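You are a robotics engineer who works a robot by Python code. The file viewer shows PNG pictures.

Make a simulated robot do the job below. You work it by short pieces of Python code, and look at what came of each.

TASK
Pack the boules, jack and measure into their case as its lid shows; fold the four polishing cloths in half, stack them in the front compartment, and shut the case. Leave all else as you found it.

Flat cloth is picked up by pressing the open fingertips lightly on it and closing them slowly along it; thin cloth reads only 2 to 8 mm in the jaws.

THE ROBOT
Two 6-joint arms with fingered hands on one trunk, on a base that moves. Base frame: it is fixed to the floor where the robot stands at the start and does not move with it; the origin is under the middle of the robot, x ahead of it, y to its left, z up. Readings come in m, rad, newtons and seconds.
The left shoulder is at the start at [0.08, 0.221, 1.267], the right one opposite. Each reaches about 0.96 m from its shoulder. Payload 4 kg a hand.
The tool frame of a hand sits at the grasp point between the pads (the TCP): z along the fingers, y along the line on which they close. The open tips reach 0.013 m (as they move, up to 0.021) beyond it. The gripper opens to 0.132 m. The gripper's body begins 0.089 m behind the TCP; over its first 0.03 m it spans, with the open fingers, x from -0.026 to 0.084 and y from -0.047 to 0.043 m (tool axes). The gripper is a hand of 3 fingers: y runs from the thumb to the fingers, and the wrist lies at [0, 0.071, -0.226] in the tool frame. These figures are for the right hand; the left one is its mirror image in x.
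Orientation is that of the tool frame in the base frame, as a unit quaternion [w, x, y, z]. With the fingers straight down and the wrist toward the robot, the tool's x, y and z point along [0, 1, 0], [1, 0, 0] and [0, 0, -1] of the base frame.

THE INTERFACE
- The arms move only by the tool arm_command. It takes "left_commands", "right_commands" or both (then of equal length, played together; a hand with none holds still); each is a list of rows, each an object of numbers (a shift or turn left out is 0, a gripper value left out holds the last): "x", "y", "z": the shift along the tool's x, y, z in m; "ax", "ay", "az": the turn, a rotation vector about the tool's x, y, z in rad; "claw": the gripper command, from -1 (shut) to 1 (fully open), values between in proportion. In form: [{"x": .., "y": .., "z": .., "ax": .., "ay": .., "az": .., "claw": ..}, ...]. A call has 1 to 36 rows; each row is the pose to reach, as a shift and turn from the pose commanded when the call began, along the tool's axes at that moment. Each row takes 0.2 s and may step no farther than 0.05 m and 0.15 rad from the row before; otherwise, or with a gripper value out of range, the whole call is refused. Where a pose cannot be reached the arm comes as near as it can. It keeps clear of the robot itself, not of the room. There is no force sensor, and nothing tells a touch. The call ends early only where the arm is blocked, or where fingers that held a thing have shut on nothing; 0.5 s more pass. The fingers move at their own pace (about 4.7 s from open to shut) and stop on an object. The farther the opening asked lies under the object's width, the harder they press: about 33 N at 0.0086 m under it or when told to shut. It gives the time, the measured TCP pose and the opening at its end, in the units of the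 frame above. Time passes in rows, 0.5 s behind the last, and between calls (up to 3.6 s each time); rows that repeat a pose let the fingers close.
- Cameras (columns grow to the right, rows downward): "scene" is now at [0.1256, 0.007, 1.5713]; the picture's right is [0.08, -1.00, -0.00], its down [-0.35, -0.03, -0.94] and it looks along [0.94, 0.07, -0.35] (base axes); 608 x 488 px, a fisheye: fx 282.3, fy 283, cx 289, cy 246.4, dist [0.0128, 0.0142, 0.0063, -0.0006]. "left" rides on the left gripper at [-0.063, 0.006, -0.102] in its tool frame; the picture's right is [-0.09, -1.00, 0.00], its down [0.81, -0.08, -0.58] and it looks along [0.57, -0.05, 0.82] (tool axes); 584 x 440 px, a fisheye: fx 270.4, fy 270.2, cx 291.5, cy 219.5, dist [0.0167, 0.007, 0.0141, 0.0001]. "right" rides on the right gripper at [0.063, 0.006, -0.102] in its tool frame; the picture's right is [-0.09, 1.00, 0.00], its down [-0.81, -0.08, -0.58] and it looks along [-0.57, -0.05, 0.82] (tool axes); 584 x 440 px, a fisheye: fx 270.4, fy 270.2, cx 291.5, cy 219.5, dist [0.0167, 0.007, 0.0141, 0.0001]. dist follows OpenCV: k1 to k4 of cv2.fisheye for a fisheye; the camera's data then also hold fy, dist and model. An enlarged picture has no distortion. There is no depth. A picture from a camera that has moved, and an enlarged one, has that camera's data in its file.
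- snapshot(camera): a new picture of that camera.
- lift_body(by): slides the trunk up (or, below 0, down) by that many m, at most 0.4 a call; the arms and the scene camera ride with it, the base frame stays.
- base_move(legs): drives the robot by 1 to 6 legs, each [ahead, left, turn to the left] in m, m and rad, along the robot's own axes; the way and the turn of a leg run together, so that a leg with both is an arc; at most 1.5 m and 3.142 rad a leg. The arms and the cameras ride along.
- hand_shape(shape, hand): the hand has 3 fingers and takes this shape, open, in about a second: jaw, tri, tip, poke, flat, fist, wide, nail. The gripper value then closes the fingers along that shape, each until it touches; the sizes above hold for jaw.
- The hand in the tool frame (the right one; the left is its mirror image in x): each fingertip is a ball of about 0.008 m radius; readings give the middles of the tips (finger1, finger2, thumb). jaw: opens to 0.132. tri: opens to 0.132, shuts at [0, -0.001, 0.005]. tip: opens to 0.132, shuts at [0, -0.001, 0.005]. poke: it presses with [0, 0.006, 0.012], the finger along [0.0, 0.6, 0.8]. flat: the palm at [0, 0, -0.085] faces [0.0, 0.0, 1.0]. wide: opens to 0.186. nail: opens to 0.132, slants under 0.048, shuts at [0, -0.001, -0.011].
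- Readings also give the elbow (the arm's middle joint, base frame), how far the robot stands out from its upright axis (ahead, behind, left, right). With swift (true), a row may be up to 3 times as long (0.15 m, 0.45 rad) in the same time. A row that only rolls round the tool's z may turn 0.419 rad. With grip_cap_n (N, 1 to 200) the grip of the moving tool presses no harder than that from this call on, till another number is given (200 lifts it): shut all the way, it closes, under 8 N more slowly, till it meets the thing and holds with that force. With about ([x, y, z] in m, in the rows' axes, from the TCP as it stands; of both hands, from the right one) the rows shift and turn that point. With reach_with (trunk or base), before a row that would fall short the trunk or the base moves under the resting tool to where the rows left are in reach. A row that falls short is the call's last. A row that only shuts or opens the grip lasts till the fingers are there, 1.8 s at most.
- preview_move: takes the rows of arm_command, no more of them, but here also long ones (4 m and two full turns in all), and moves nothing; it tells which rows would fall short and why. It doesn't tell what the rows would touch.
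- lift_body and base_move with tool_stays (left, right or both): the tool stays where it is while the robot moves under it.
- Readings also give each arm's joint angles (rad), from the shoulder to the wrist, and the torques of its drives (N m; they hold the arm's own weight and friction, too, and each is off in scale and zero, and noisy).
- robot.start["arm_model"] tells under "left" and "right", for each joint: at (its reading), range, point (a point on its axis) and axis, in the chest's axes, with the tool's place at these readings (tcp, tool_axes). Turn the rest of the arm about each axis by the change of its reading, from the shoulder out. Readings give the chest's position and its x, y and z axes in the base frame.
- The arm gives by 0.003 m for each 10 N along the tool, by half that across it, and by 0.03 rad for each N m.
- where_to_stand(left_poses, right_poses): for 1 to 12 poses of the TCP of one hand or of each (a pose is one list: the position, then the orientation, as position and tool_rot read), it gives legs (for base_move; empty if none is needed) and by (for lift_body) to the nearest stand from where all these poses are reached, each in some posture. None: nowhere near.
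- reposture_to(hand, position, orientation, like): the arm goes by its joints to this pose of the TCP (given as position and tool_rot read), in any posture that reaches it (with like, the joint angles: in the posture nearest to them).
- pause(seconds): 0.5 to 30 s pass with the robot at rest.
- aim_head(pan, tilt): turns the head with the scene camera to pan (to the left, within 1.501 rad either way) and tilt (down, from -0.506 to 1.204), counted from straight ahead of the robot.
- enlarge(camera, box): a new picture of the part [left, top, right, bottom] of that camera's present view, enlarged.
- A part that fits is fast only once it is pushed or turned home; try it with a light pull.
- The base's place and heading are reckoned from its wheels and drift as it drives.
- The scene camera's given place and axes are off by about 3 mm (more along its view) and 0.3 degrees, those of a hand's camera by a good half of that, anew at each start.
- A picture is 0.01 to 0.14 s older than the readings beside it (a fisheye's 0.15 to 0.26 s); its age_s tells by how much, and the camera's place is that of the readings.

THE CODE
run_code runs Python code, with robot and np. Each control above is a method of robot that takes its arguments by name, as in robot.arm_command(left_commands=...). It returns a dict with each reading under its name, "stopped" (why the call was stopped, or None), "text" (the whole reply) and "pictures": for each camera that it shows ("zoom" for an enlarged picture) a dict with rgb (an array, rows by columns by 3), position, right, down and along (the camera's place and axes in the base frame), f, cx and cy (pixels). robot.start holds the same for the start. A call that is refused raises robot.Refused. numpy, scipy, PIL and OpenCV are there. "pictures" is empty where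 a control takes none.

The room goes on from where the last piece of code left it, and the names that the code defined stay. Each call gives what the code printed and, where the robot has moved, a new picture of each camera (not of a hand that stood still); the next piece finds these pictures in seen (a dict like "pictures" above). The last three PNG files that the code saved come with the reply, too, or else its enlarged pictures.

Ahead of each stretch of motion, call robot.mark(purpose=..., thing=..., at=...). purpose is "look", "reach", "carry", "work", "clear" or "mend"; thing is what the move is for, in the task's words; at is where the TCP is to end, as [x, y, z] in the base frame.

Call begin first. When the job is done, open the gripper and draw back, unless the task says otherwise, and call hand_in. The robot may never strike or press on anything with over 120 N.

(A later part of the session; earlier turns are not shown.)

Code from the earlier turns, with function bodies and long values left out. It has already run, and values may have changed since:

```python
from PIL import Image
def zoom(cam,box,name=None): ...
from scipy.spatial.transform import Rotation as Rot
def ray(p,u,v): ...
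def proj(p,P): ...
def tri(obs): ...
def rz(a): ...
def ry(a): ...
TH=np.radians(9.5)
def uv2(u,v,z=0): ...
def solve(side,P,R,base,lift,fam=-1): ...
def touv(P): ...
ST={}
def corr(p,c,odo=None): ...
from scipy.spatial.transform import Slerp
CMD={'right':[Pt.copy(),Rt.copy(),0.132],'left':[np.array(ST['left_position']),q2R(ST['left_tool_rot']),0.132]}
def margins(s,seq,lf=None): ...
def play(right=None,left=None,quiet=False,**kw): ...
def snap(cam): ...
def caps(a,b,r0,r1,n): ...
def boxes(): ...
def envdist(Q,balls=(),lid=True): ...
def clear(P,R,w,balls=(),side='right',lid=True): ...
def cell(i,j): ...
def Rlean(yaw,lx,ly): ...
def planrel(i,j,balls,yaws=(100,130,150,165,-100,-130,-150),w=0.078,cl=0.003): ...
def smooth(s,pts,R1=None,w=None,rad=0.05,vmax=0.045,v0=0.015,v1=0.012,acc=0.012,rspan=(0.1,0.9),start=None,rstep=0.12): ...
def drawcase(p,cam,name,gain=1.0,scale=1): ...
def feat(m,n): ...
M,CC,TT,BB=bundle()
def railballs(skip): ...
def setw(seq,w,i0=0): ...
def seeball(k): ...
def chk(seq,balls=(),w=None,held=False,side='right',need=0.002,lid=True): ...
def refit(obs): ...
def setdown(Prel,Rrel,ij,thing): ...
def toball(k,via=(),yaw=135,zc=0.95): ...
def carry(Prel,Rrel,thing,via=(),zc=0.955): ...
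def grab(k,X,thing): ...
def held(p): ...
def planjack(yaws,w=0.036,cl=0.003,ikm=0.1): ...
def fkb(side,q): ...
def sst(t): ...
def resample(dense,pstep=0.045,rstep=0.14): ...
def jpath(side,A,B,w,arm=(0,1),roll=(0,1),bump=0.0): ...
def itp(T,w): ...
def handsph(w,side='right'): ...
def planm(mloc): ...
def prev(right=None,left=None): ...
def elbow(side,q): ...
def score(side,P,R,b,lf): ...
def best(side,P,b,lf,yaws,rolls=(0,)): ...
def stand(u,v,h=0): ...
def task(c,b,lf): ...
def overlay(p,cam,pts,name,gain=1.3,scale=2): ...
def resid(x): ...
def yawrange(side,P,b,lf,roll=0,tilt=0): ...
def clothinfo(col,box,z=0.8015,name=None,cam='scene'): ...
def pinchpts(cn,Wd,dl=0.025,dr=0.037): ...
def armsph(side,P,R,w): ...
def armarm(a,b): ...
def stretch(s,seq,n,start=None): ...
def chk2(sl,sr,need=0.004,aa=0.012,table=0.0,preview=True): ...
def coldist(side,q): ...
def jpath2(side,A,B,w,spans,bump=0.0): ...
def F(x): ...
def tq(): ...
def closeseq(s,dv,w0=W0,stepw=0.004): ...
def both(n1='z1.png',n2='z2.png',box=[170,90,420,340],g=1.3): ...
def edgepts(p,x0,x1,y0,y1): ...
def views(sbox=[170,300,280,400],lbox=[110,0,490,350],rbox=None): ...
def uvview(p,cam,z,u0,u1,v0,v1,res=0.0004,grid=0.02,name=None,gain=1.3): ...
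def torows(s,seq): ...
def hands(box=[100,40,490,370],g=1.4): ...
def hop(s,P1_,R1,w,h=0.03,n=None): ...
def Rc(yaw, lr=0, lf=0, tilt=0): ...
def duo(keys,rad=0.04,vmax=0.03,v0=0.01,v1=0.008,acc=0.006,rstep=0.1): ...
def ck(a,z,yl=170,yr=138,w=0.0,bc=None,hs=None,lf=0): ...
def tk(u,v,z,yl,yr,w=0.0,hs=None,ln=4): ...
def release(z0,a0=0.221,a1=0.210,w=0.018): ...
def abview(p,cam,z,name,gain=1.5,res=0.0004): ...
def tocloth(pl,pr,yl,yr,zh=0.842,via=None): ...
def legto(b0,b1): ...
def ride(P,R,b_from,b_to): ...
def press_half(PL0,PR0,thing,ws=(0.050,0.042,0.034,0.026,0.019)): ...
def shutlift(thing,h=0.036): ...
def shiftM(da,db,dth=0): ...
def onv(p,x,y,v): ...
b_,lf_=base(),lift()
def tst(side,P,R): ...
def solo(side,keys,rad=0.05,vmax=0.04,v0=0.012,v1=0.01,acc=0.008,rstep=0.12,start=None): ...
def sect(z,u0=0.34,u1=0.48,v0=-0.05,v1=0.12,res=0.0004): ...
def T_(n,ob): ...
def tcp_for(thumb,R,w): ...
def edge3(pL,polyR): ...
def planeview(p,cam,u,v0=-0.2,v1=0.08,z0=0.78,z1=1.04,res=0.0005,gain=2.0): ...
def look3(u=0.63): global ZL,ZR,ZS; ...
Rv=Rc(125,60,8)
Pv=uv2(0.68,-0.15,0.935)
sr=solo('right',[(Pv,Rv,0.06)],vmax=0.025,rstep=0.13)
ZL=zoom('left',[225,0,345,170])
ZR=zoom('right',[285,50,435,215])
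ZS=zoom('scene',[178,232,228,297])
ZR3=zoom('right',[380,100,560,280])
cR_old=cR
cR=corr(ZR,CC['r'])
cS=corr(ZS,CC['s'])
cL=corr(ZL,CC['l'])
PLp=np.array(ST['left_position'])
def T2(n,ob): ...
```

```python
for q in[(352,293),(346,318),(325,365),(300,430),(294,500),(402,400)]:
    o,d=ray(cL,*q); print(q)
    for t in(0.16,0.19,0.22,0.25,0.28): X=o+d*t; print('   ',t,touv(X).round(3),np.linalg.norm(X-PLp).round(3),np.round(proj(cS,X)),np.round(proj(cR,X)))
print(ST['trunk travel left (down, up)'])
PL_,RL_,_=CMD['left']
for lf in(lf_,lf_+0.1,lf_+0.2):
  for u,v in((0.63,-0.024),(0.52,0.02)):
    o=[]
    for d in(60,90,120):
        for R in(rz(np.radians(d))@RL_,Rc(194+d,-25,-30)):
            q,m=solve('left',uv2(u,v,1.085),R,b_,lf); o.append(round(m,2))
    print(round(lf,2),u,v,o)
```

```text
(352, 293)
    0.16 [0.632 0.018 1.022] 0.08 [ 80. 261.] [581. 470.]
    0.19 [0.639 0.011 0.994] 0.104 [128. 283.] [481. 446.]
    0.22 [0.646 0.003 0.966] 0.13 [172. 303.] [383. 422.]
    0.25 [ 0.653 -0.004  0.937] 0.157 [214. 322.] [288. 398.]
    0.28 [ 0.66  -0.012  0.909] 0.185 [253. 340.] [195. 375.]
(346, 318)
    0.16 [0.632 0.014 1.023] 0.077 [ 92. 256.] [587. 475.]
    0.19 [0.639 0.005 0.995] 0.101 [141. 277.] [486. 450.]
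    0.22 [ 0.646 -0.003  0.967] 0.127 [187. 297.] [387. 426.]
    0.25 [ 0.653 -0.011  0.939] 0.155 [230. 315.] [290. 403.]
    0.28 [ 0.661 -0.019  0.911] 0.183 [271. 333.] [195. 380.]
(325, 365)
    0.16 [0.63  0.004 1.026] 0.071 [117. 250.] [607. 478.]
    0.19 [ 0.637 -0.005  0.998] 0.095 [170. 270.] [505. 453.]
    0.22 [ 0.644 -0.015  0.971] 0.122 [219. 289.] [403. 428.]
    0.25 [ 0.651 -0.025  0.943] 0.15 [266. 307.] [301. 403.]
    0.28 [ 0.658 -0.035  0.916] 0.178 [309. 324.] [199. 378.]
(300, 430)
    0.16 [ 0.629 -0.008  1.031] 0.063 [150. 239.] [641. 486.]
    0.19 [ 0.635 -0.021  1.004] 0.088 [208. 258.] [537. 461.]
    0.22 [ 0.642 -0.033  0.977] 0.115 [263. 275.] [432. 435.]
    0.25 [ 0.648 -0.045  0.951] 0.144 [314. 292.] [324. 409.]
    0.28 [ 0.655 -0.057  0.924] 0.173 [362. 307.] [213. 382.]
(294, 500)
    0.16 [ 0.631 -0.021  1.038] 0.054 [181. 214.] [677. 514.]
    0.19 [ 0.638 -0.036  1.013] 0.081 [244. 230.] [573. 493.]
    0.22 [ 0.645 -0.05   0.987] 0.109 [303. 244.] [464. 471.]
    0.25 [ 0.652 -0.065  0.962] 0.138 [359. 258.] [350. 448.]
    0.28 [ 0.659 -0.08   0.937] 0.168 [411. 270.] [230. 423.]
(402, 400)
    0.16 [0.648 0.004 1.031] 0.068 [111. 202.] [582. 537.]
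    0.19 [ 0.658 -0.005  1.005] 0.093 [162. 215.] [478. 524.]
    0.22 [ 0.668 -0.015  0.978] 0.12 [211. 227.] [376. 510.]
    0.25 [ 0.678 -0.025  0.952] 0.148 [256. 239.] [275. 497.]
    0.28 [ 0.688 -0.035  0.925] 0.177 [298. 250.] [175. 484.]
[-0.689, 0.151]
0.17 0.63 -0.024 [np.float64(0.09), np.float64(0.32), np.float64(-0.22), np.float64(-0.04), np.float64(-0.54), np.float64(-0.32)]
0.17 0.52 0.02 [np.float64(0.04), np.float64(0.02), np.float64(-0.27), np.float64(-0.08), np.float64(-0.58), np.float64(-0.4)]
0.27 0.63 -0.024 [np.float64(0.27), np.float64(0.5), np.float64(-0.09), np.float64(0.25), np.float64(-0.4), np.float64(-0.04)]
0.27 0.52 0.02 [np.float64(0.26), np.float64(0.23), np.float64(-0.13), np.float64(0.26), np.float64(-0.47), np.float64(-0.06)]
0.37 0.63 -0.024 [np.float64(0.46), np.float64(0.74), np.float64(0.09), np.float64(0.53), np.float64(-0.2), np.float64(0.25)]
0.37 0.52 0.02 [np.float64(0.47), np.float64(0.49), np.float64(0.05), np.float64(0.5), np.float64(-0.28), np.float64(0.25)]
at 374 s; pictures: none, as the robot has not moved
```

```python
C4=uv2(0.657,-0.008,0.92); offC4=C4-PLp
def tilted(R,ln,lf): return rz(TH)@Rot.from_rotvec([np.radians(ln),np.radians(lf),0]).as_matrix()@rz(-TH)@R
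for u,v in((0.63,-0.024),(0.66,-0.06),(0.60,-0.08)):
  for d in(65,80):
    Q=rz(np.radians(d)); Pn=uv2(u,v,1.078); o=[]
    for ln,lf in((0,0),(-6,-8),(-10,-15),(0,-15),(-15,-20)):
        o.append(tst('left',Pn,tilted(Q@RL_,ln,lf))[0])
    T=Pn+Q@offC4+[0,0,0.016]; o2=[]
    for dl in(0,20):
        R=rz(np.radians(dl))@Rc(90,0,-52); o2.append((tst('right',T,R)[0],tst('right',T-R[:,2]*0.05,R)[0],round(armarm((Pn,tilted(Q@RL_,-6,-8),0.0),(T,R,0.05)),3)))
    print(u,v,d,[float(x) for x in o],[[float(y) for y in x] for x in o2])
```

```text
0.63 -0.024 65 [0.05, 0.13, 0.22, 0.23, 0.3] [[0.43, 0.27, -0.089], [0.67, 0.56, -0.044]]
0.63 -0.024 80 [-0.11, -0.05, 0.02, 0.04, 0.08] [[0.4, 0.25, -0.09], [0.66, 0.55, -0.054]]
0.66 -0.06 65 [0.05, 0.12, 0.21, 0.22, 0.29] [[0.47, 0.32, -0.081], [0.74, 0.64, -0.035]]
0.66 -0.06 80 [-0.11, -0.05, 0.01, 0.03, 0.08] [[0.45, 0.31, -0.085], [0.73, 0.63, -0.042]]
0.6 -0.08 65 [-0.04, 0.03, 0.12, 0.12, 0.2] [[0.33, 0.21, -0.06], [0.65, 0.55, -0.027]]
0.6 -0.08 80 [-0.2, -0.15, -0.08, -0.07, -0.01] [[0.32, 0.2, -0.069], [0.64, 0.54, -0.038]]
at 374 s; pictures: none, as the robot has not moved
```

```python
for u,v in((0.66,-0.06),(0.64,-0.03)):
  for d in(65,78):
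    Q=rz(np.radians(d)); Pn=uv2(u,v,1.078); T=Pn+Q@offC4+[0,0,0.016]
    for ln,lf in((-10,-15),(-18,-12),(-25,-20)):
        RLn=tilted(Q@RL_,ln,lf); o2=[]
        for dl in(10,25):
          for l2 in(-65,-80):
            R=rz(np.radians(dl))@Rc(90,0,l2); o2.append((float(min(tst('right',T,R)[0],tst('right',T-R[:,2]*0.05,R)[0])),float(round(min(armarm((Pn,RLn,0.0),(T-R[:,2]*k,R,0.05)) for k in(0,0.05)),3))))
        print(u,v,d,ln,lf,tst('left',Pn,RLn)[0],o2)
```

```text
0.66 -0.06 65 -10 -15 0.21 [(0.55, -0.041), (0.46, -0.023), (0.86, -0.002), (0.85, 0.032)]
0.66 -0.06 65 -18 -12 0.17 [(0.55, -0.034), (0.46, -0.016), (0.86, 0.002), (0.85, 0.039)]
0.66 -0.06 65 -25 -20 0.31 [(0.55, -0.019), (0.46, -0.001), (0.86, 0.016), (0.85, 0.055)]
0.66 -0.06 78 -10 -15 0.04 [(0.54, -0.047), (0.52, -0.026), (0.85, -0.012), (0.88, 0.027)]
0.66 -0.06 78 -18 -12 -0.0 [(0.54, -0.039), (0.52, -0.02), (0.85, -0.01), (0.88, 0.032)]
0.66 -0.06 78 -25 -20 0.11 [(0.54, -0.028), (0.52, -0.008), (0.85, 0.004), (0.88, 0.045)]
Traceback (most recent call last):
  File "code176", line 8, in <genexpr>
    R=rz(np.radians(dl))@Rc(90,0,l2); o2.append((float(min(tst('right',T,R)[0],tst('right',T-R[:,2]*0.05,R)[0])),float(round(min(armarm((Pn,RLn,0.0),(T-R[:,2]*k,R,0.05)) for k in(0,0.05)),3))))
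                                                                                                                                 ~~~~~~^^^^^^^^^^^^^^^^^^^^^^^^^^^^^^^^^^
  File "code70", line 18, in armarm
    A=armsph('left',*a); B=armsph('right',*b); return (np.linalg.norm(A[:,None,:3]-B[None,:,:3],axis=2)-A[:,None,3]-B[None,:,3]).min()
                           ~~~~~~^^^^^^^^^^^^
  File "code70", line 15, in armsph
    e=o+Rb@elbow(side,q); wr=P+R@np.array([0,0.071,-0.226]); sh=o+Rb@np.array([0.078,0.221*(1 if side=='left' else -1),0])
           ~~~~~^^^^^^^^
  File "code60", line 6, in elbow
    r=0.377*np.sin(q[1]+0.103); z=-0.377*np.cos(q[1]+0.103); a=q[0]*(1 if side=='left' else -1)
                   ~^^^
TypeError: 'NoneType' object is not subscriptable
at 374 s; pictures: none, as the robot has not moved
```

```python
Q=rz(np.radians(66)); Pn=uv2(0.66,-0.055,1.080); RLn=tilted(Q@RL_,-14,-14); T=Pn+Q@offC4+[0,0,0.016]
RRq=rz(np.radians(27))@Rc(90,0,-78); PRE=T-RRq[:,2]*0.075+RRq[:,1]*0.02
sr=solo('right',[(uv2(0.60,-0.17,0.95),Rot.from_matrix([CMD['right'][1],RRq]).mean().as_matrix(),0.07),(PRE,RRq,0.07)],vmax=0.02,rstep=0.1,rad=0.05)
sl=solo('left',[(Pn,RLn,0.0)],rstep=0.08)
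n=max(len(sl),len(sr)); sl=stretch('left',sl,n); sr=stretch('right',sr,n)
print(n,np.round(margins('left',sl),2),np.round(margins('right',sr),2),touv(PRE)); chk2(sl,sr,need=0.01)
robot.mark(purpose="mend", thing="blue polishing cloth", at=T.tolist())
r=play(left=sl,right=sr)
ZR=zoom('right',[120,40,480,400]); Image.fromarray(np.clip(ZR['rgb']*2.0,0,255).astype(np.uint8)).save('z1.png')
ZL=zoom('left',[170,0,410,240]); Image.fromarray(np.clip(ZL['rgb']*1.7,0,255).astype(np.uint8)).save('z2.png')
ZS=zoom('scene',[178,225,258,305]); Image.fromarray(np.clip(ZS['rgb']*1.5,0,255).astype(np.uint8)).save('z3.png')
```

```text
15 [0.32 0.38 0.38 0.39 0.39 0.4  0.41 0.4  0.38 0.35 0.32 0.29 0.26 0.22 0.18] [0.8  0.82 0.86 0.92 0.98 0.92 0.88 0.85 0.85 0.88 0.93 1.   0.94 0.88 0.84] [ 0.5835 -0.0404  0.9399]
rows 15  min clearance 0.3204 (row 14.0)  ik margin 0.18
rows 15  min clearance 0.0902 (row 1.5)  ik margin 0.80
arm-arm 0.019 (row 14) lowest 0.8778
right t 378.1 pos [0.582, 0.0562, 0.9387] err mm [-0.1 -0.2 -1.2] ang [-0.001  0.002 -0.003] w 0.0694 q [-1.026, 0.14, 0.0, 1.295, -1.463, -1.108, -0.065] chest z 1.4367
left t 378.1 pos [0.6602, 0.0572, 1.0797] err mm [ 0.2  2.5 -0.3] ang [-0.007  0.    -0.001] w 0.0 q [-0.152, 0.246, 0.0, 2.053, -0.703, -1.824, -1.571] chest z 1.4367
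at 380 s; pictures: scene, right, left, z1.png, z2.png, z3.png
```

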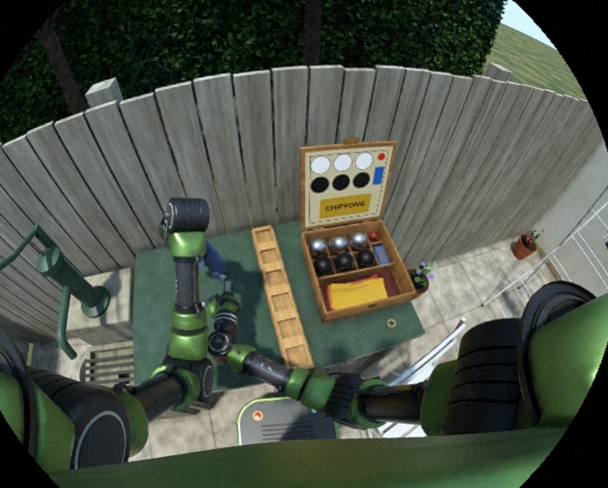

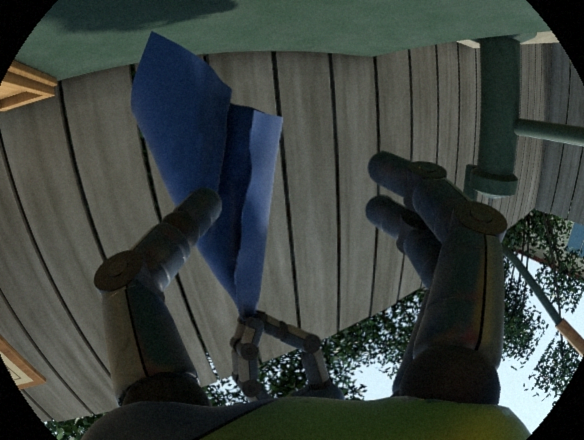

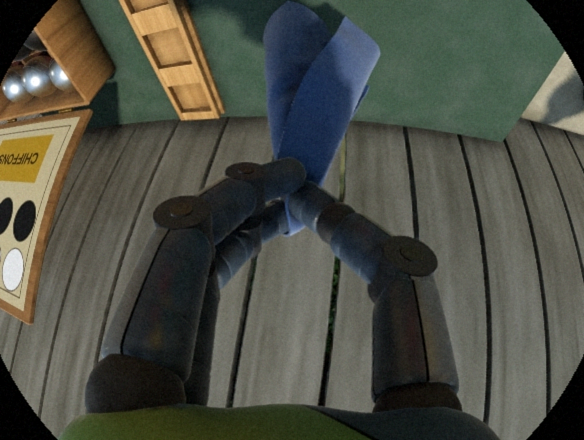

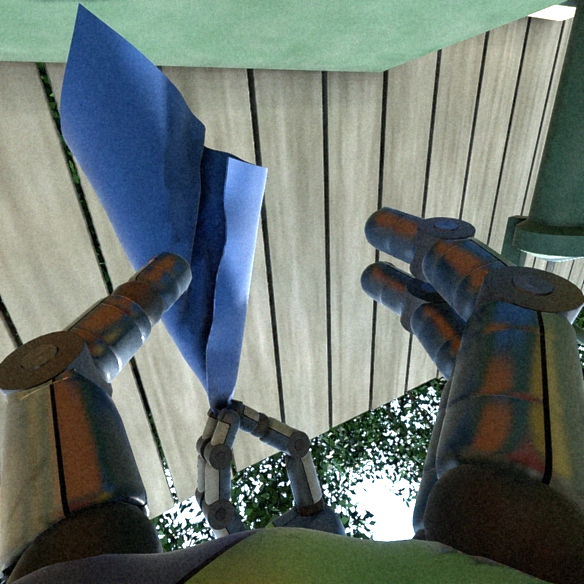

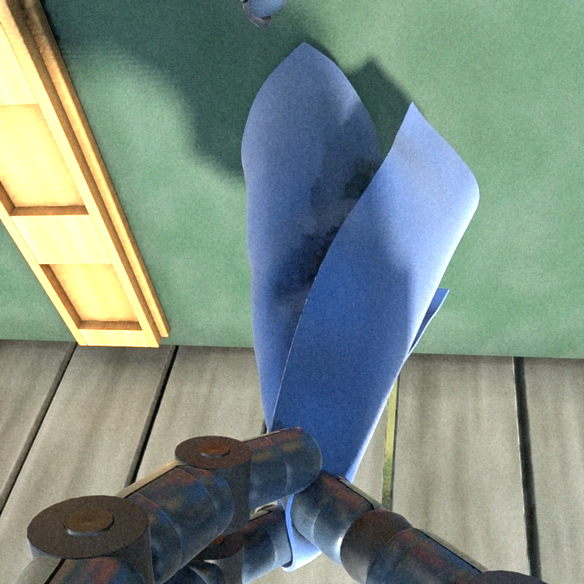

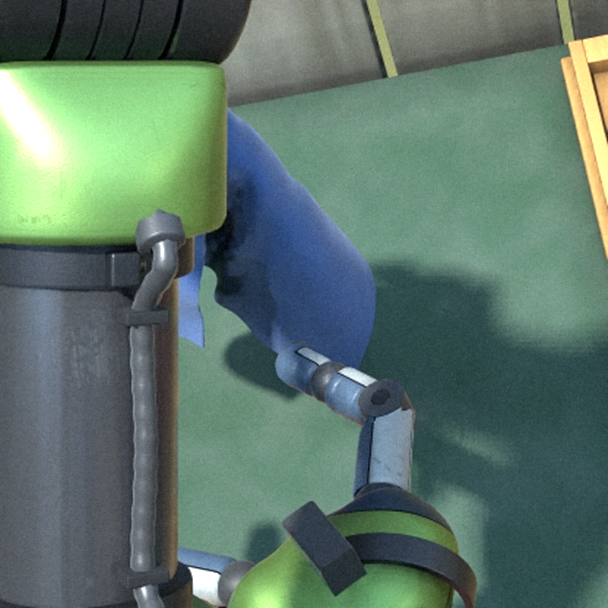

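```python
cR=corr(ZR,CC['r']); cS=corr(ZS,CC['s']); cL=corr(ZL,CC['l']); PLp=np.array(ST['left_position'])
C4=T2('C4',[(cR,229,158),(cL,413,101),(cS,204,348)]); B4=T2('bend',[(cR,266,169),(cL,479,195)]); T2('Cb',[(cR,80,5),(cL,305,42)]); T2('groove',[(cR,205,135),(cL,380,165)])
PRn=np.array(ST['right_position'])
print('tool',(RRq.T@(C4-PRn)).round(4),(RRq.T@(B4-PRn)).round(4))
for pL in[(395,140),(370,180),(335,235)]:
    o,d=ray(cL,*pL); poly=np.array([(229,158),(225,190),(224,240),(217,285),(210,330),(206,380)],float); best=None
    for t in np.arange(0.1,0.3,0.0005):
        X=o+d*t; q=proj(cR,X); e=abs(q[0]-np.interp(q[1],poly[:,1],poly[:,0]))+(1e3 if not(150<q[1]<380) else 0)
        if best is None or e<best[0]: best=(e,X)
    print(pL,touv(best[1]).round(4),round(best[0],1),(RRq.T@(best[1]-PRn)).round(4))
```

```text
C4 [ 0.6535 -0.0299  0.8951] [0.0001, 0.0004, 0.0004] d 0.186
bend [0.6826 0.0033 0.9031] [0.0012, 0.0012] d 0.187
Cb [ 0.655  -0.082   0.8341] [0.0013, 0.0013] d 0.247
groove [ 0.6804 -0.0377  0.8817] [0.004, 0.004] d 0.199
tool [ 0.0286 -0.0223  0.0751] [ 0.0123 -0.006   0.1135]
(395, 140) [ 0.6545 -0.0358  0.9203] 0.1 [ 0.0043 -0.028   0.068 ]
(370, 180) [ 0.6529 -0.0432  0.9492] 0.2 [-0.0229 -0.0339  0.0574]
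(335, 235) [ 0.6535 -0.0524  0.9789] 0.2 [-0.0512 -0.0424  0.0476]
at 380 s; pictures: none, as the robot has not moved
```

```python
ks=[(tcp_for(uv2(0.644,-0.059,0.918),RRq,0.07),RRq,0.07),(tcp_for(uv2(0.672,-0.029,0.914),RRq,0.07),RRq,0.07)]
s1=solo('right',ks,vmax=0.012,v0=0.006,v1=0.004,acc=0.002,rad=0.02)
ws=[0.064,0.058,0.052,0.046,0.040,0.034,0.028,0.022,0.016,0.010,0.0,0.0]
t0=np.array([0.672,-0.029,0.914]); t1=np.array([0.671,-0.023,0.914])
s2=[(tcp_for(uv2(*(t0+(t1-t0)*min(1,(i+1)/6))),RRq,max(w,0.004)),RRq,w) for i,w in enumerate(ws)]
chk2([tuple(CMD['left'])],s1+s2,need=0.004,aa=0.008)
robot.mark(purpose="mend", thing="blue polishing cloth", at=s2[-1][0].tolist())
r=play(right=s1+s2,grip_cap_n=10); tq()
ZR=zoom('right',[170,70,410,310]); Image.fromarray(np.clip(ZR['rgb']*2.2,0,255).astype(np.uint8)).save('z1.png')
ZL=zoom('left',[230,0,430,180]); Image.fromarray(np.clip(ZL['rgb']*1.7,0,255).astype(np.uint8)).save('z2.png')
```

```text
rows 22  min clearance 0.3204 (row 0.0)  ik margin 0.18
rows 22  min clearance 0.2344 (row 0.0)  ik margin 0.73
arm-arm 0.013 (row 9) lowest 0.8528
right t 385.0 pos [0.6559, 0.0945, 0.9143] err mm [-0.3  0.3 -0.5] ang [-0.002  0.004 -0.005] w 0.0 q [-0.934, 0.407, 0.0, 0.841, -1.587, -1.009, 0.145] chest z 1.4367
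torques L [0.14, 12.05, 0.22, 6.34, -0.4, 0.54, 0.16] R [1.89, 16.12, 1.67, 7.39, -0.35, -0.5, 0.31]
tips L [[-0.0121, 0.0022, 0.0067], [0.0127, 0.0044, 0.0065], [-0.0006, -0.0074, 0.0051]] R [[0.0117, 0.0076, 0.006], [-0.0122, 0.0066, 0.0059], [0.0005, -0.0061, 0.0048]]
at 386 s; pictures: scene, right, z1.png, z2.png
```

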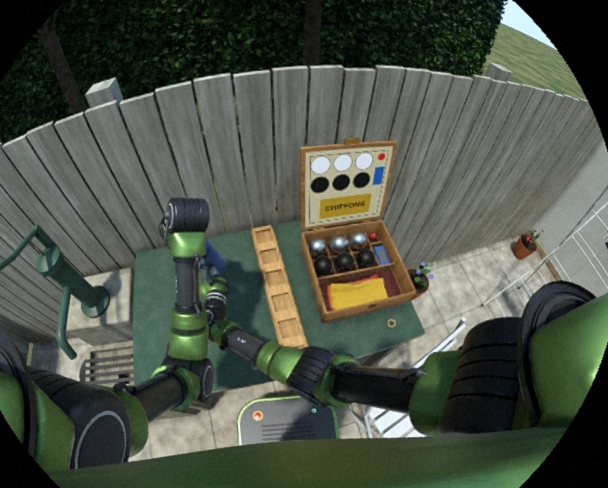

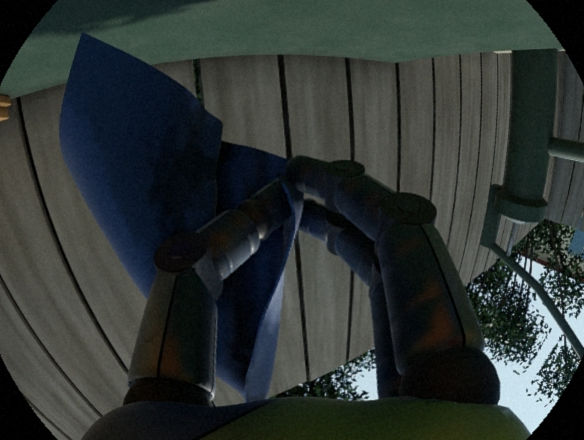

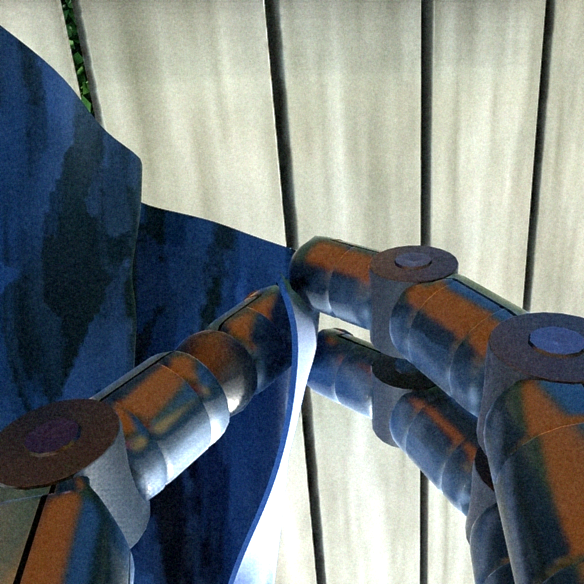

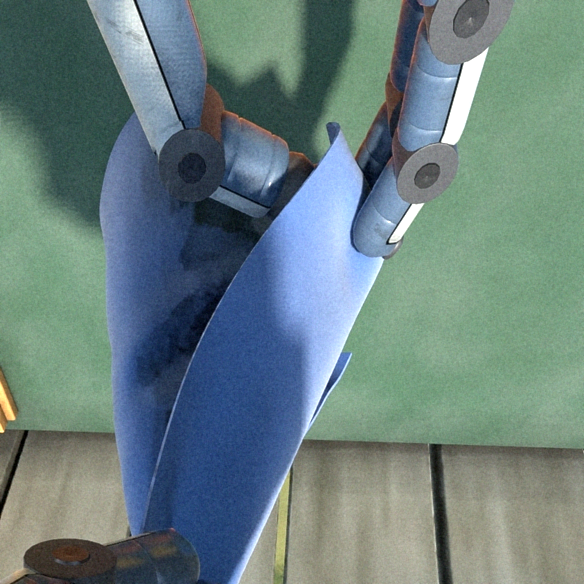

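```python
for yaw in(310,335,355):
  for ln,lf in((-45,-30),(-55,-35),(-65,-25),(-45,-45)):
    R=Rc(yaw,ln,lf); print(yaw,ln,lf,[float(tst('left',uv2(u,0.0,z),R)[0]) for u,z in((0.64,1.02),(0.54,0.90),(0.42,0.83))],'edge',touv(R@[0.66,0,0.75]).round(2),'side',touv(R@[0.75,0,-0.66]).round(2))
for yaw in(160,172):
    R=Rc(yaw,12,-10); print(yaw,[float(tst('right',uv2(u,-0.165,z),R)[0]) for u,z in((0.64,1.02),(0.54,0.90),(0.42,0.83))])
```

```text
310 -45 -30 [-0.03, 0.26, 0.47] edge [ 0.86 -0.11 -0.5 ] side [0.3  0.9  0.32]
310 -55 -35 [0.09, 0.34, 0.48] edge [ 0.9  -0.19 -0.39] side [0.28 0.94 0.19]
310 -65 -25 [-0.04, 0.16, 0.26] edge [ 0.81 -0.36 -0.46] side [0.41 0.91 0.  ]
310 -45 -45 [0.26, 0.57, 0.61] edge [ 0.96 -0.03 -0.28] side [0.13 0.93 0.35]
335 -45 -30 [-0.2, 0.03, 0.2] edge [ 0.69 -0.03 -0.72] side [0.11 0.99 0.07]
335 -55 -35 [-0.09, 0.1, 0.2] edge [ 0.76 -0.15 -0.64] side [ 0.12  0.99 -0.09]
335 -65 -25 [-0.21, -0.06, 0.01] edge [ 0.64 -0.34 -0.69] side [ 0.22  0.94 -0.26]
335 -45 -45 [0.06, 0.32, 0.46] edge [ 0.84  0.03 -0.54] side [-0.    1.    0.06]
355 -45 -30 [-0.26, -0.09, 0.02] edge [ 0.51 -0.03 -0.86] side [-0.1   0.99 -0.09]
355 -55 -35 [-0.18, -0.04, 0.02] edge [ 0.59 -0.17 -0.79] side [-0.07  0.96 -0.26]
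355 -65 -25 [-0.29, -0.19, -0.15] edge [ 0.45 -0.36 -0.82] side [ 0.    0.91 -0.4 ]
355 -45 -45 [-0.03, 0.16, 0.25] edge [ 0.7   0.02 -0.71] side [-0.16  0.98 -0.14]
160 [0.68, 0.85, 0.78]
172 [0.5, 0.69, 0.76]
at 386 s; pictures: none, as the robot has not moved
```

```python
RLf=Rc(224,-40,0); RRf=Rc(168,12,-8)
print([tst('left',uv2(u,0.0,z),RLf) for u,z in((0.64,1.02),(0.42,0.83))])
sL=Slerp([0,1],Rot.from_matrix([CMD['left'][1],RLf])); sR=Slerp([0,1],Rot.from_matrix([CMD['right'][1],RRf]))
keys=[(uv2(0.672,-0.035,1.075),uv2(0.60,-0.055,0.935),sL(0.35).as_matrix(),sR(0.15).as_matrix(),0.0),
      (uv2(0.665,-0.008,1.05),uv2(0.585,-0.125,0.98),sL(0.75).as_matrix(),sR(0.55).as_matrix(),0.0),
      (uv2(0.64,0.002,1.02),uv2(0.635,-0.165,1.02),RLf,RRf,0.0)]
sl,sr=duo(keys,vmax=0.016,v0=0.004,v1=0.003,acc=0.002,rad=0.04,rstep=0.1)
print(len(sl),np.round([np.linalg.norm(a[0]-b[0]) for a,b in zip(sl,sr)],3)); print(np.round(margins('left',sl),2),np.round(margins('right',sr),2)); print([tst('left',*x[:2])[1][6] for x in sl[::3]],[tst('right',*x[:2])[1][4:] for x in sr[::3]])
chk2(sl,sr,need=0.004,aa=0.008)
robot.mark(purpose="mend", thing="blue polishing cloth", at=sr[-1][0].tolist())
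r=play(left=sl,right=sr); hands([100,20,490,410],1.6)
ZS=zoom('scene',[160,225,280,345]); Image.fromarray(np.hstack([np.clip(ZS['rgb']*1.3,0,255).astype(np.uint8)[:560],planeview(ZS,'s',0.64,z1=1.06,gain=1.5)[:560]])).save('z3.png')
```

```text
[(np.float64(0.37), [0.32, 0.26, 0.0, 1.84, 0.23, -1.64, -2.3], np.float64(0.304)), (np.float64(0.39), [0.49, -0.4, 0.0, 1.95, 0.33, -1.16, -2.61], np.float64(0.071))]
29 [0.168 0.165 0.163 0.161 0.158 0.156 0.154 0.152 0.15  0.149 0.148 0.147 0.147 0.147 0.146 0.146 0.146 0.147 0.148 0.149 0.15  0.152 0.154 0.156 0.158 0.161
 0.163 0.165 0.167]
[0.19 0.2  0.21 0.21 0.22 0.23 0.24 0.26 0.27 0.28 0.29 0.31 0.32 0.33 0.33 0.34 0.35 0.35 0.35 0.36 0.36 0.36 0.36 0.36 0.36 0.37 0.37 0.37 0.37] [0.83 0.88 0.93 0.93 0.93 0.93 0.93 0.93 0.94 0.95 0.96 0.99 0.95 0.88 0.84 0.8  0.78 0.77 0.76 0.77 0.77 0.79 0.8  0.75 0.7  0.66 0.62 0.59 0.56]
[-1.58, -1.63, -1.69, -1.79, -1.93, -2.07, -2.16, -2.22, -2.26, -2.3] [[-1.57, -1.01, 0.12], [-1.52, -0.99, -0.01], [-1.44, -0.97, -0.16], [-1.35, -0.94, -0.36], [-1.07, -0.88, -0.89], [-0.75, -0.91, -1.43], [-0.52, -1.02, -1.86], [-0.4, -1.14, -2.14], [-0.34, -1.22, -2.3], [-0.31, -1.28, -2.42]]
rows 29  min clearance 0.3218 (row 0.0)  ik margin 0.19
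rows 29  min clearance 0.1709 (row 13.5)  ik margin 0.56
arm-arm 0.035 (row 0) lowest 0.8548
right t 392.3 pos [0.653, -0.0574, 1.0197] err mm [-0.5  0.5 -0.3] ang [ 0.002  0.003 -0.006] w 0.0 q [-0.581, 0.382, 0.0, 1.686, -0.312, -1.3, -2.449] chest z 1.4367
left t 392.3 pos [0.6315, 0.1094, 1.0197] err mm [ 0.6  1.8 -0.3] ang [ 0.001  0.006 -0.   ] w 0.0 q [0.319, 0.26, 0.0, 1.845, 0.234, -1.641, -2.302] chest z 1.4367
at 393 s; pictures: scene, right, left, z1.png, z2.png, z3.png
```

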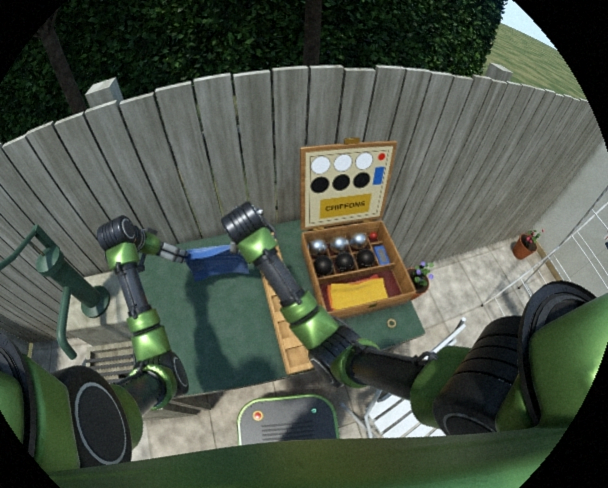

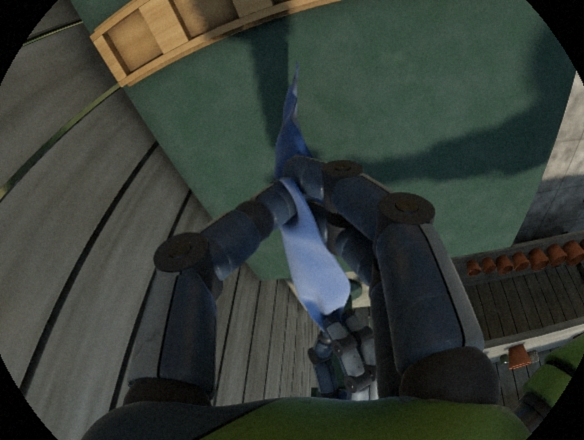

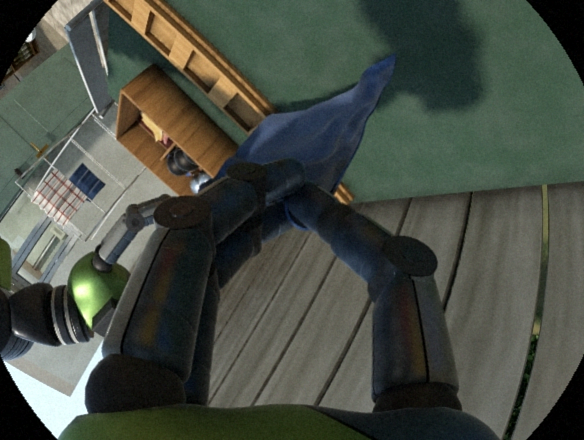

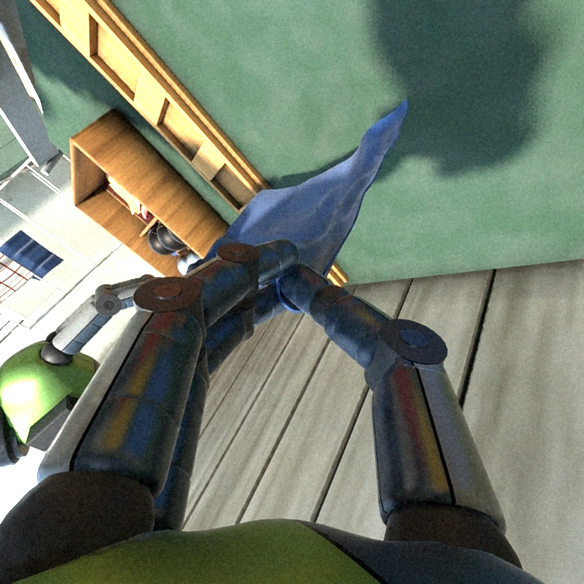

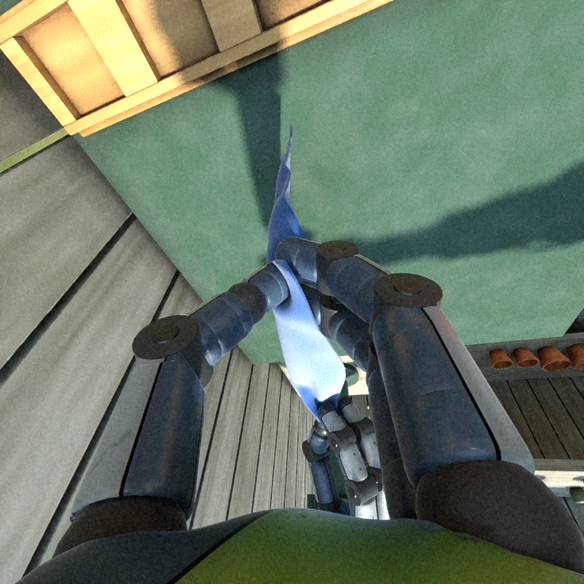

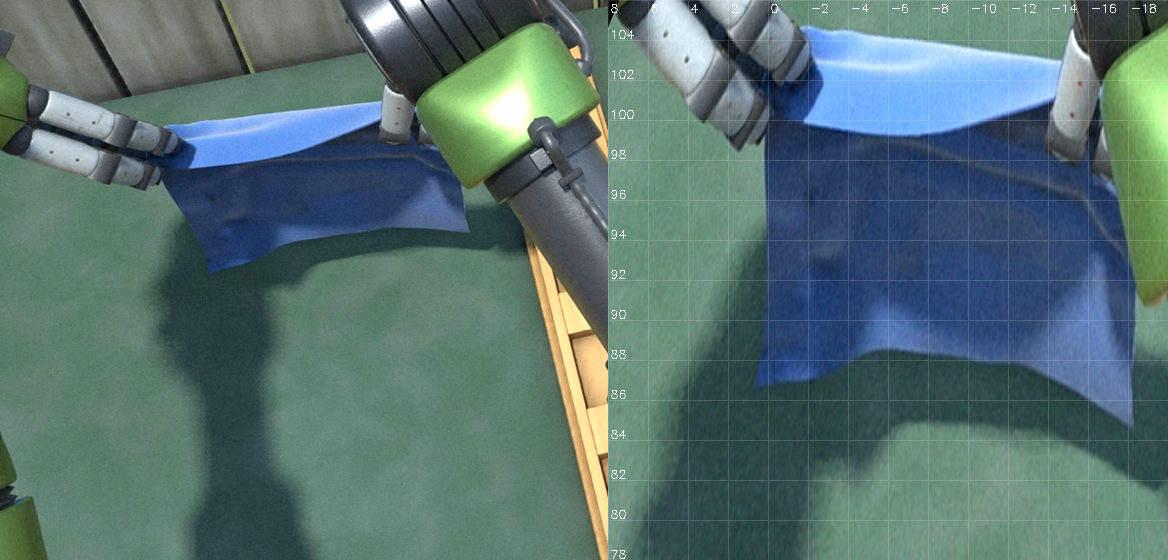

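```python
def dk(u,z,f,w=0.0): return (uv2(u,0.002,z),uv2(u-0.004,-0.165,z),Rc(224,-40,12*f),Rc(168,12,-8-20*f),w)
sl,sr=duo([dk(0.612,0.972,0.1),dk(0.545,0.885,0.4),dk(0.48,0.838,0.8),dk(0.445,0.826,1.0)],vmax=0.016,v0=0.006,v1=0.005,acc=0.003,rad=0.04)
print(len(sl),np.round(margins('left',sl),2),np.round(margins('right',sr),2),tst('left',*sl[-1][:2]))
chk2(sl,sr,need=0.004,table=0.003)
robot.mark(purpose="mend", thing="blue polishing cloth", at=sr[-1][0].tolist())
r=play(left=sl,right=sr); hands([100,20,490,410],1.4)
ZS=zoom('scene',[170,250,280,360]); uvview(ZS,'s',0.8015,0.40,0.68,-0.23,0.06,name='z3.png')
```

```text
20 [0.38 0.39 0.41 0.44 0.46 0.48 0.5  0.52 0.54 0.56 0.58 0.56 0.55 0.53 0.52 0.5  0.49 0.47 0.46 0.46] [0.57 0.58 0.6  0.62 0.64 0.67 0.7  0.74 0.78 0.82 0.84 0.84 0.84 0.84 0.84 0.85 0.85 0.86 0.86 0.86] (np.float64(0.46), [0.42, -0.21, 0.0, 1.81, 0.25, -1.38, -2.54], np.float64(0.138))
rows 20  min clearance 0.3571 (row 19.0)  ik margin 0.38
rows 20  min clearance 0.1032 (row 19.0)  ik margin 0.57
arm-arm 0.123 (row 19) lowest 0.8069
right t 398.7 pos [0.462, -0.0897, 0.8251] err mm [-0.2  0.3 -0.9] ang [ 0.     0.002 -0.006] w 0.0 q [-0.99, -0.237, 0.0, 1.705, -1.129, -0.876, -1.461] chest z 1.4367
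left t 398.7 pos [0.4385, 0.0763, 0.8257] err mm [-0.1  0.9 -0.3] ang [-0.001 -0.002  0.004] w 0.0 q [0.41, -0.201, 0.0, 1.806, 0.253, -1.386, -2.545] chest z 1.4367
at 399 s; pictures: scene, right, left, z1.png, z2.png, z3.png
```

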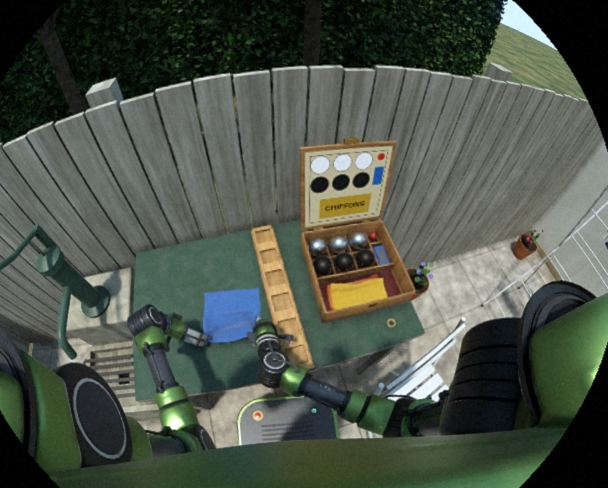

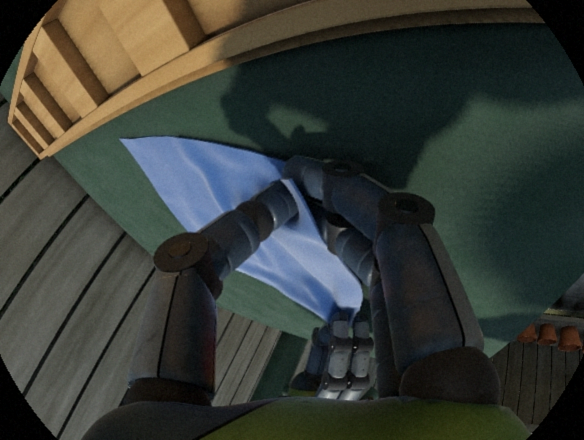

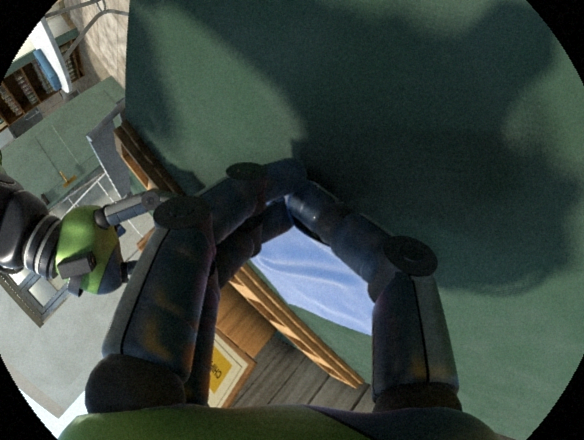

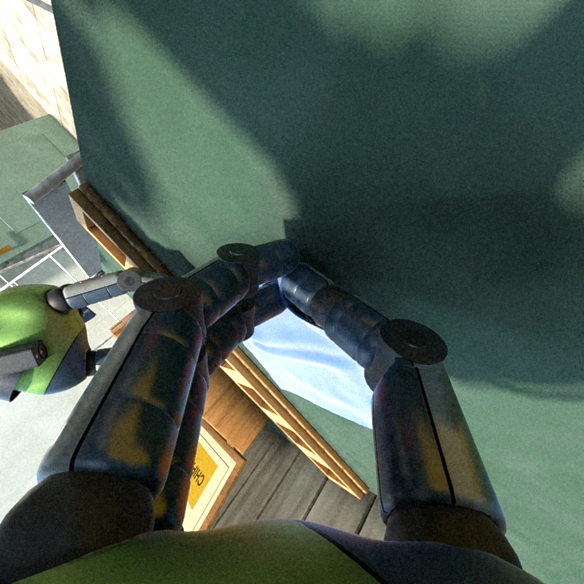

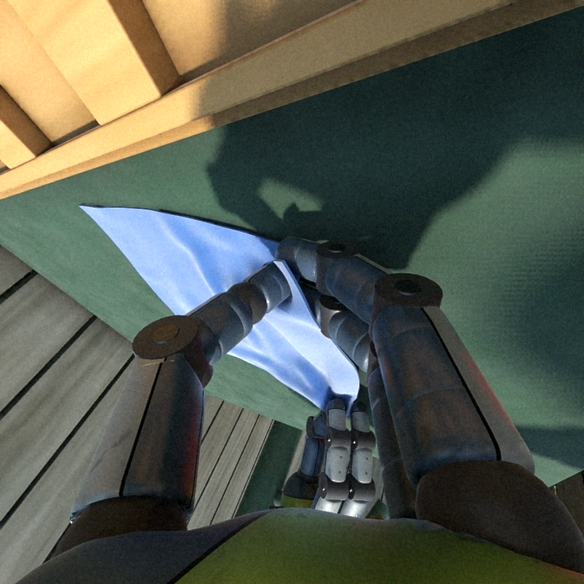

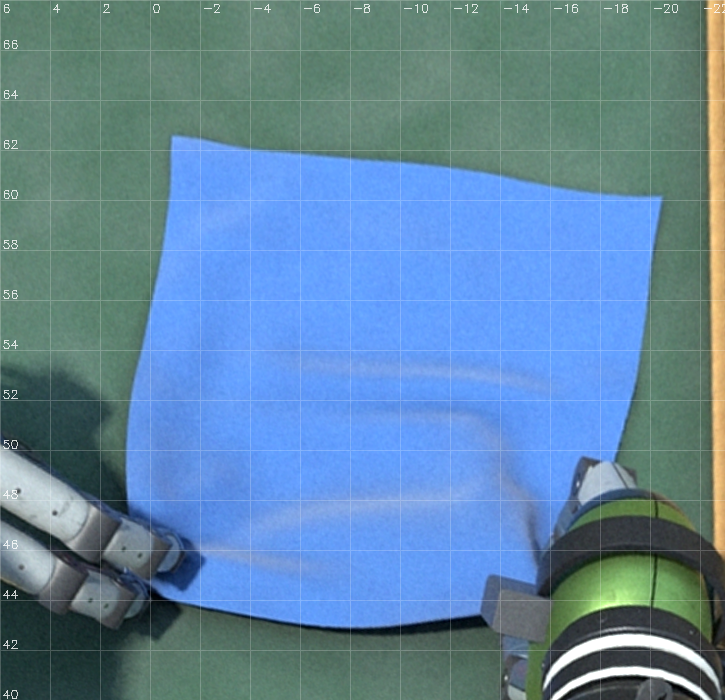

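```python
RLa,RRa=CMD['left'][1],CMD['right'][1]
s1l,s1r=duo([(uv2(0.418,0.012,0.825),uv2(0.436,-0.155,0.824),RLa,RRa,0.0)],vmax=0.007,v0=0.004,v1=0.003,acc=0.002)
s1l.append((s1l[-1][0],RLa,0.024)); s1r.append((s1r[-1][0],RRa,0.024))
W0=0.040
s2l=solo('left',[(uv2(0.412,0.045,0.828),RLa,0.03),(uv2(0.44,0.05,0.875),Rc(210,-25,5),W0),(uv2(0.505,0.0,0.885),Rc(188,-3,0),W0)],vmax=0.02,v0=0.006,rad=0.025,start=s1l[-1])
s2r=solo('right',[(uv2(0.424,-0.172,0.834),RRa,0.03),(uv2(0.44,-0.175,0.875),Rc(171,8,-16),W0),(uv2(0.505,-0.155,0.885),Rc(178,2,0),W0)],vmax=0.02,v0=0.006,rad=0.025,start=s1r[-1])
s2r=stretch('right',s2r,len(s2l),start=s1r[-1])
print(len(s2l),np.round(margins('left',s1l+s2l),2),[tst('left',*x[:2])[2] for x in (s1l+s2l)[::3]])
chk2(s1l+s2l,s1r+s2r,need=0.004,table=0.002)
robot.mark(purpose="mend", thing="blue polishing cloth", at=s2r[-1][0].tolist())
r=play(left=s1l+s2l,right=s1r+s2r)
uvview(snap('left'),'l',0.8015,0.38,0.65,-0.21,0.06,name='z1.png'); uvview(snap('right'),'r',0.8015,0.38,0.65,-0.21,0.06,name='z2.png')
```

```text
11 [0.45 0.44 0.42 0.41 0.4  0.4  0.4  0.36 0.32 0.27 0.23 0.2  0.18 0.17 0.16 0.16 0.14 0.13] [np.float64(0.135), np.float64(0.121), np.float64(0.116), np.float64(0.116), np.float64(0.1), np.float64(0.121)]
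rows 18  min clearance 0.3518 (row 17.0)  ik margin 0.13
rows 18  min clearance 0.1042 (row 8.5)  ik margin 0.55
arm-arm 0.052 (row 17) lowest 0.7999
Traceback (most recent call last):
  File "code183", line 9, in <module>
    chk2(s1l+s2l,s1r+s2r,need=0.004,table=0.002)
    ~~~~^^^^^^^^^^^^^^^^^^^^^^^^^^^^^^^^^^^^^^^^
  File "code70", line 26, in chk2
    print('arm-arm %.3f (row %d) lowest %.4f'%(min(d),np.argmin(d),low)); assert min(d)>aa and low>=0.8+table
                                                                                 ^^^^^^^^^^^^^^^^^^^^^^^^^^^^
AssertionError
at 399 s; pictures: none, as the robot has not moved
```

```python
s1l,s1r=duo([(uv2(0.418,0.012,0.830),uv2(0.436,-0.155,0.828),RLa,RRa,0.0)],vmax=0.007,v0=0.004,v1=0.003,acc=0.002)
s1l.append((s1l[-1][0],RLa,0.022)); s1r.append((s1r[-1][0],RRa,0.022))
s2l=solo('left',[(uv2(0.412,0.045,0.835),RLa,0.022),(uv2(0.44,0.05,0.878),Rc(210,-25,5),W0),(uv2(0.505,0.0,0.885),Rc(188,-3,0),W0)],vmax=0.02,v0=0.006,rad=0.025,start=s1l[-1])
s2r=solo('right',[(uv2(0.424,-0.172,0.838),RRa,0.022),(uv2(0.44,-0.175,0.878),Rc(171,8,-16),W0),(uv2(0.505,-0.155,0.885),Rc(178,2,0),W0)],vmax=0.02,v0=0.006,rad=0.025,start=s1r[-1])
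s2r=stretch('right',s2r,len(s2l),start=s1r[-1])
chk2(s1l+s2l,s1r+s2r,need=0.004,table=0.002)
robot.mark(purpose="mend", thing="blue polishing cloth", at=s2r[-1][0].tolist())
r=play(left=s1l+s2l,right=s1r+s2r)
uvview(snap('left'),'l',0.8015,0.38,0.65,-0.21,0.06,name='z1.png'); uvview(snap('right'),'r',0.8015,0.38,0.65,-0.21,0.06,name='z2.png')
```

```text
rows 18  min clearance 0.3518 (row 17.0)  ik margin 0.13
rows 18  min clearance 0.1047 (row 0.0)  ik margin 0.55
arm-arm 0.052 (row 17) lowest 0.8043
right t 403.5 pos [0.5229, -0.069, 0.8844] err mm [-0.8  0.5 -0.6] ang [-0.002  0.003 -0.001] w 0.0411 q [-0.757, 0.127, 0.0, 1.674, -0.405, -1.229, -2.454] chest z 1.4367
left t 403.5 pos [0.4987, 0.0845, 0.8847] err mm [ 0.6  1.2 -0.3] ang [-0.004  0.004 -0.006] w 0.0407 q [0.045, -0.237, 0.0, 2.058, -0.122, -1.14, -2.868] chest z 1.4367
at 403 s; pictures: scene, right, left, z1.png, z2.png
```

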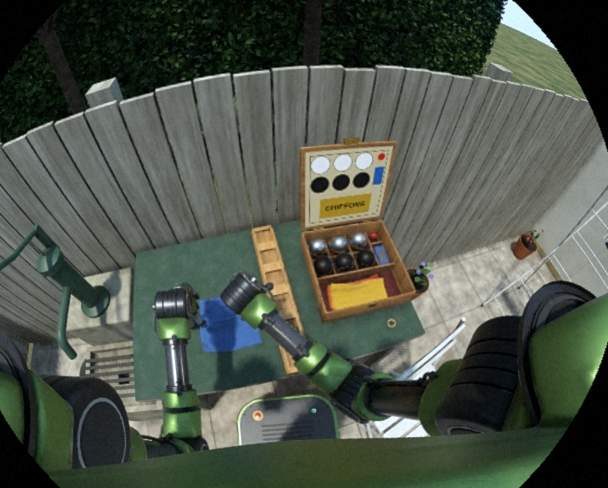

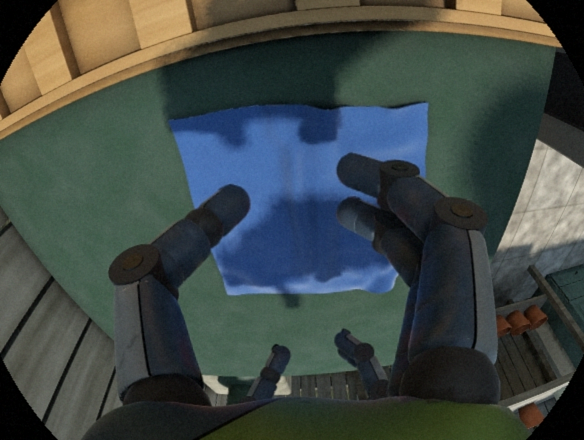

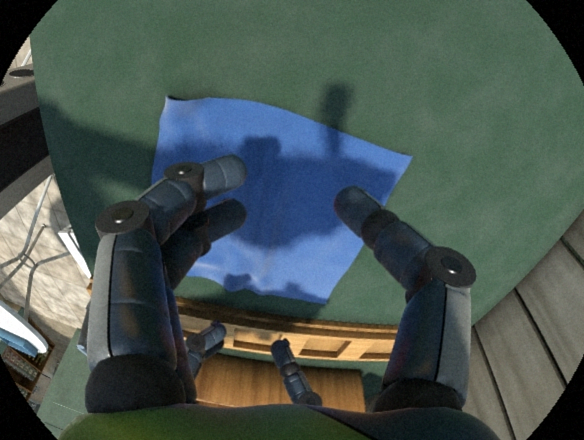

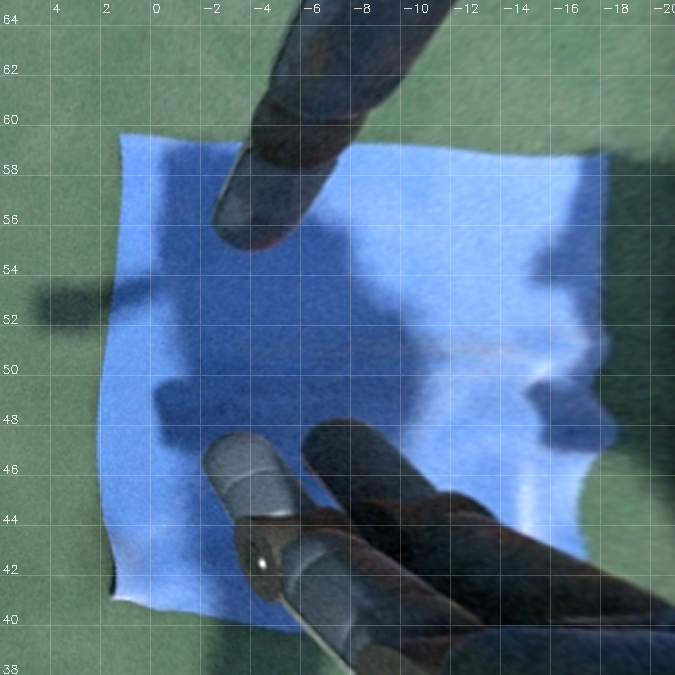

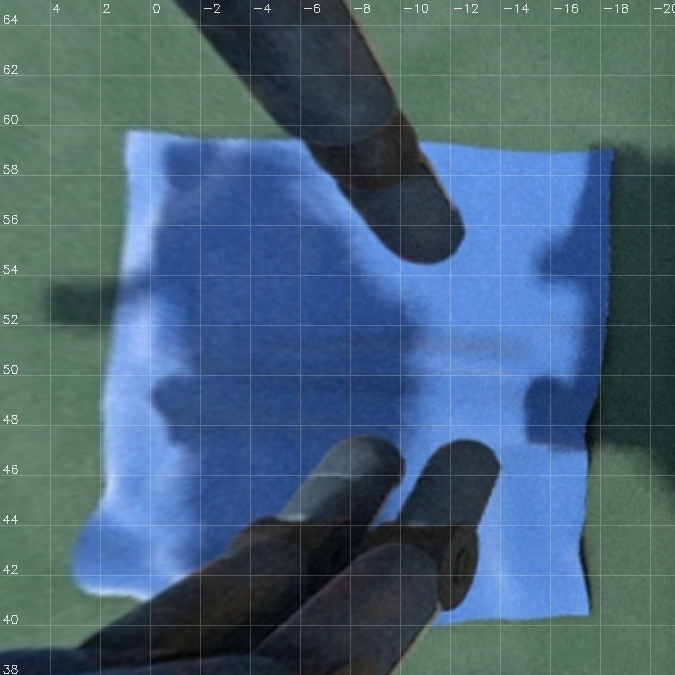

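```python
a=zoom('left',[135,70,255,190]); b=zoom('right',[330,230,430,330]); c=zoom('scene',[190,290,270,370])
Image.fromarray(np.hstack([np.clip(z['rgb'][:584,:584]*g,0,255).astype(np.uint8) for z,g in((a,1.5),(b,1.7),(c,1.3))])).save('z1.png')
Image.fromarray(np.clip(zoom('right',[160,60,440,200])['rgb']*1.7,0,255).astype(np.uint8)).save('z2.png')
```

```text
at 403 s; pictures: z1.png, z2.png
```

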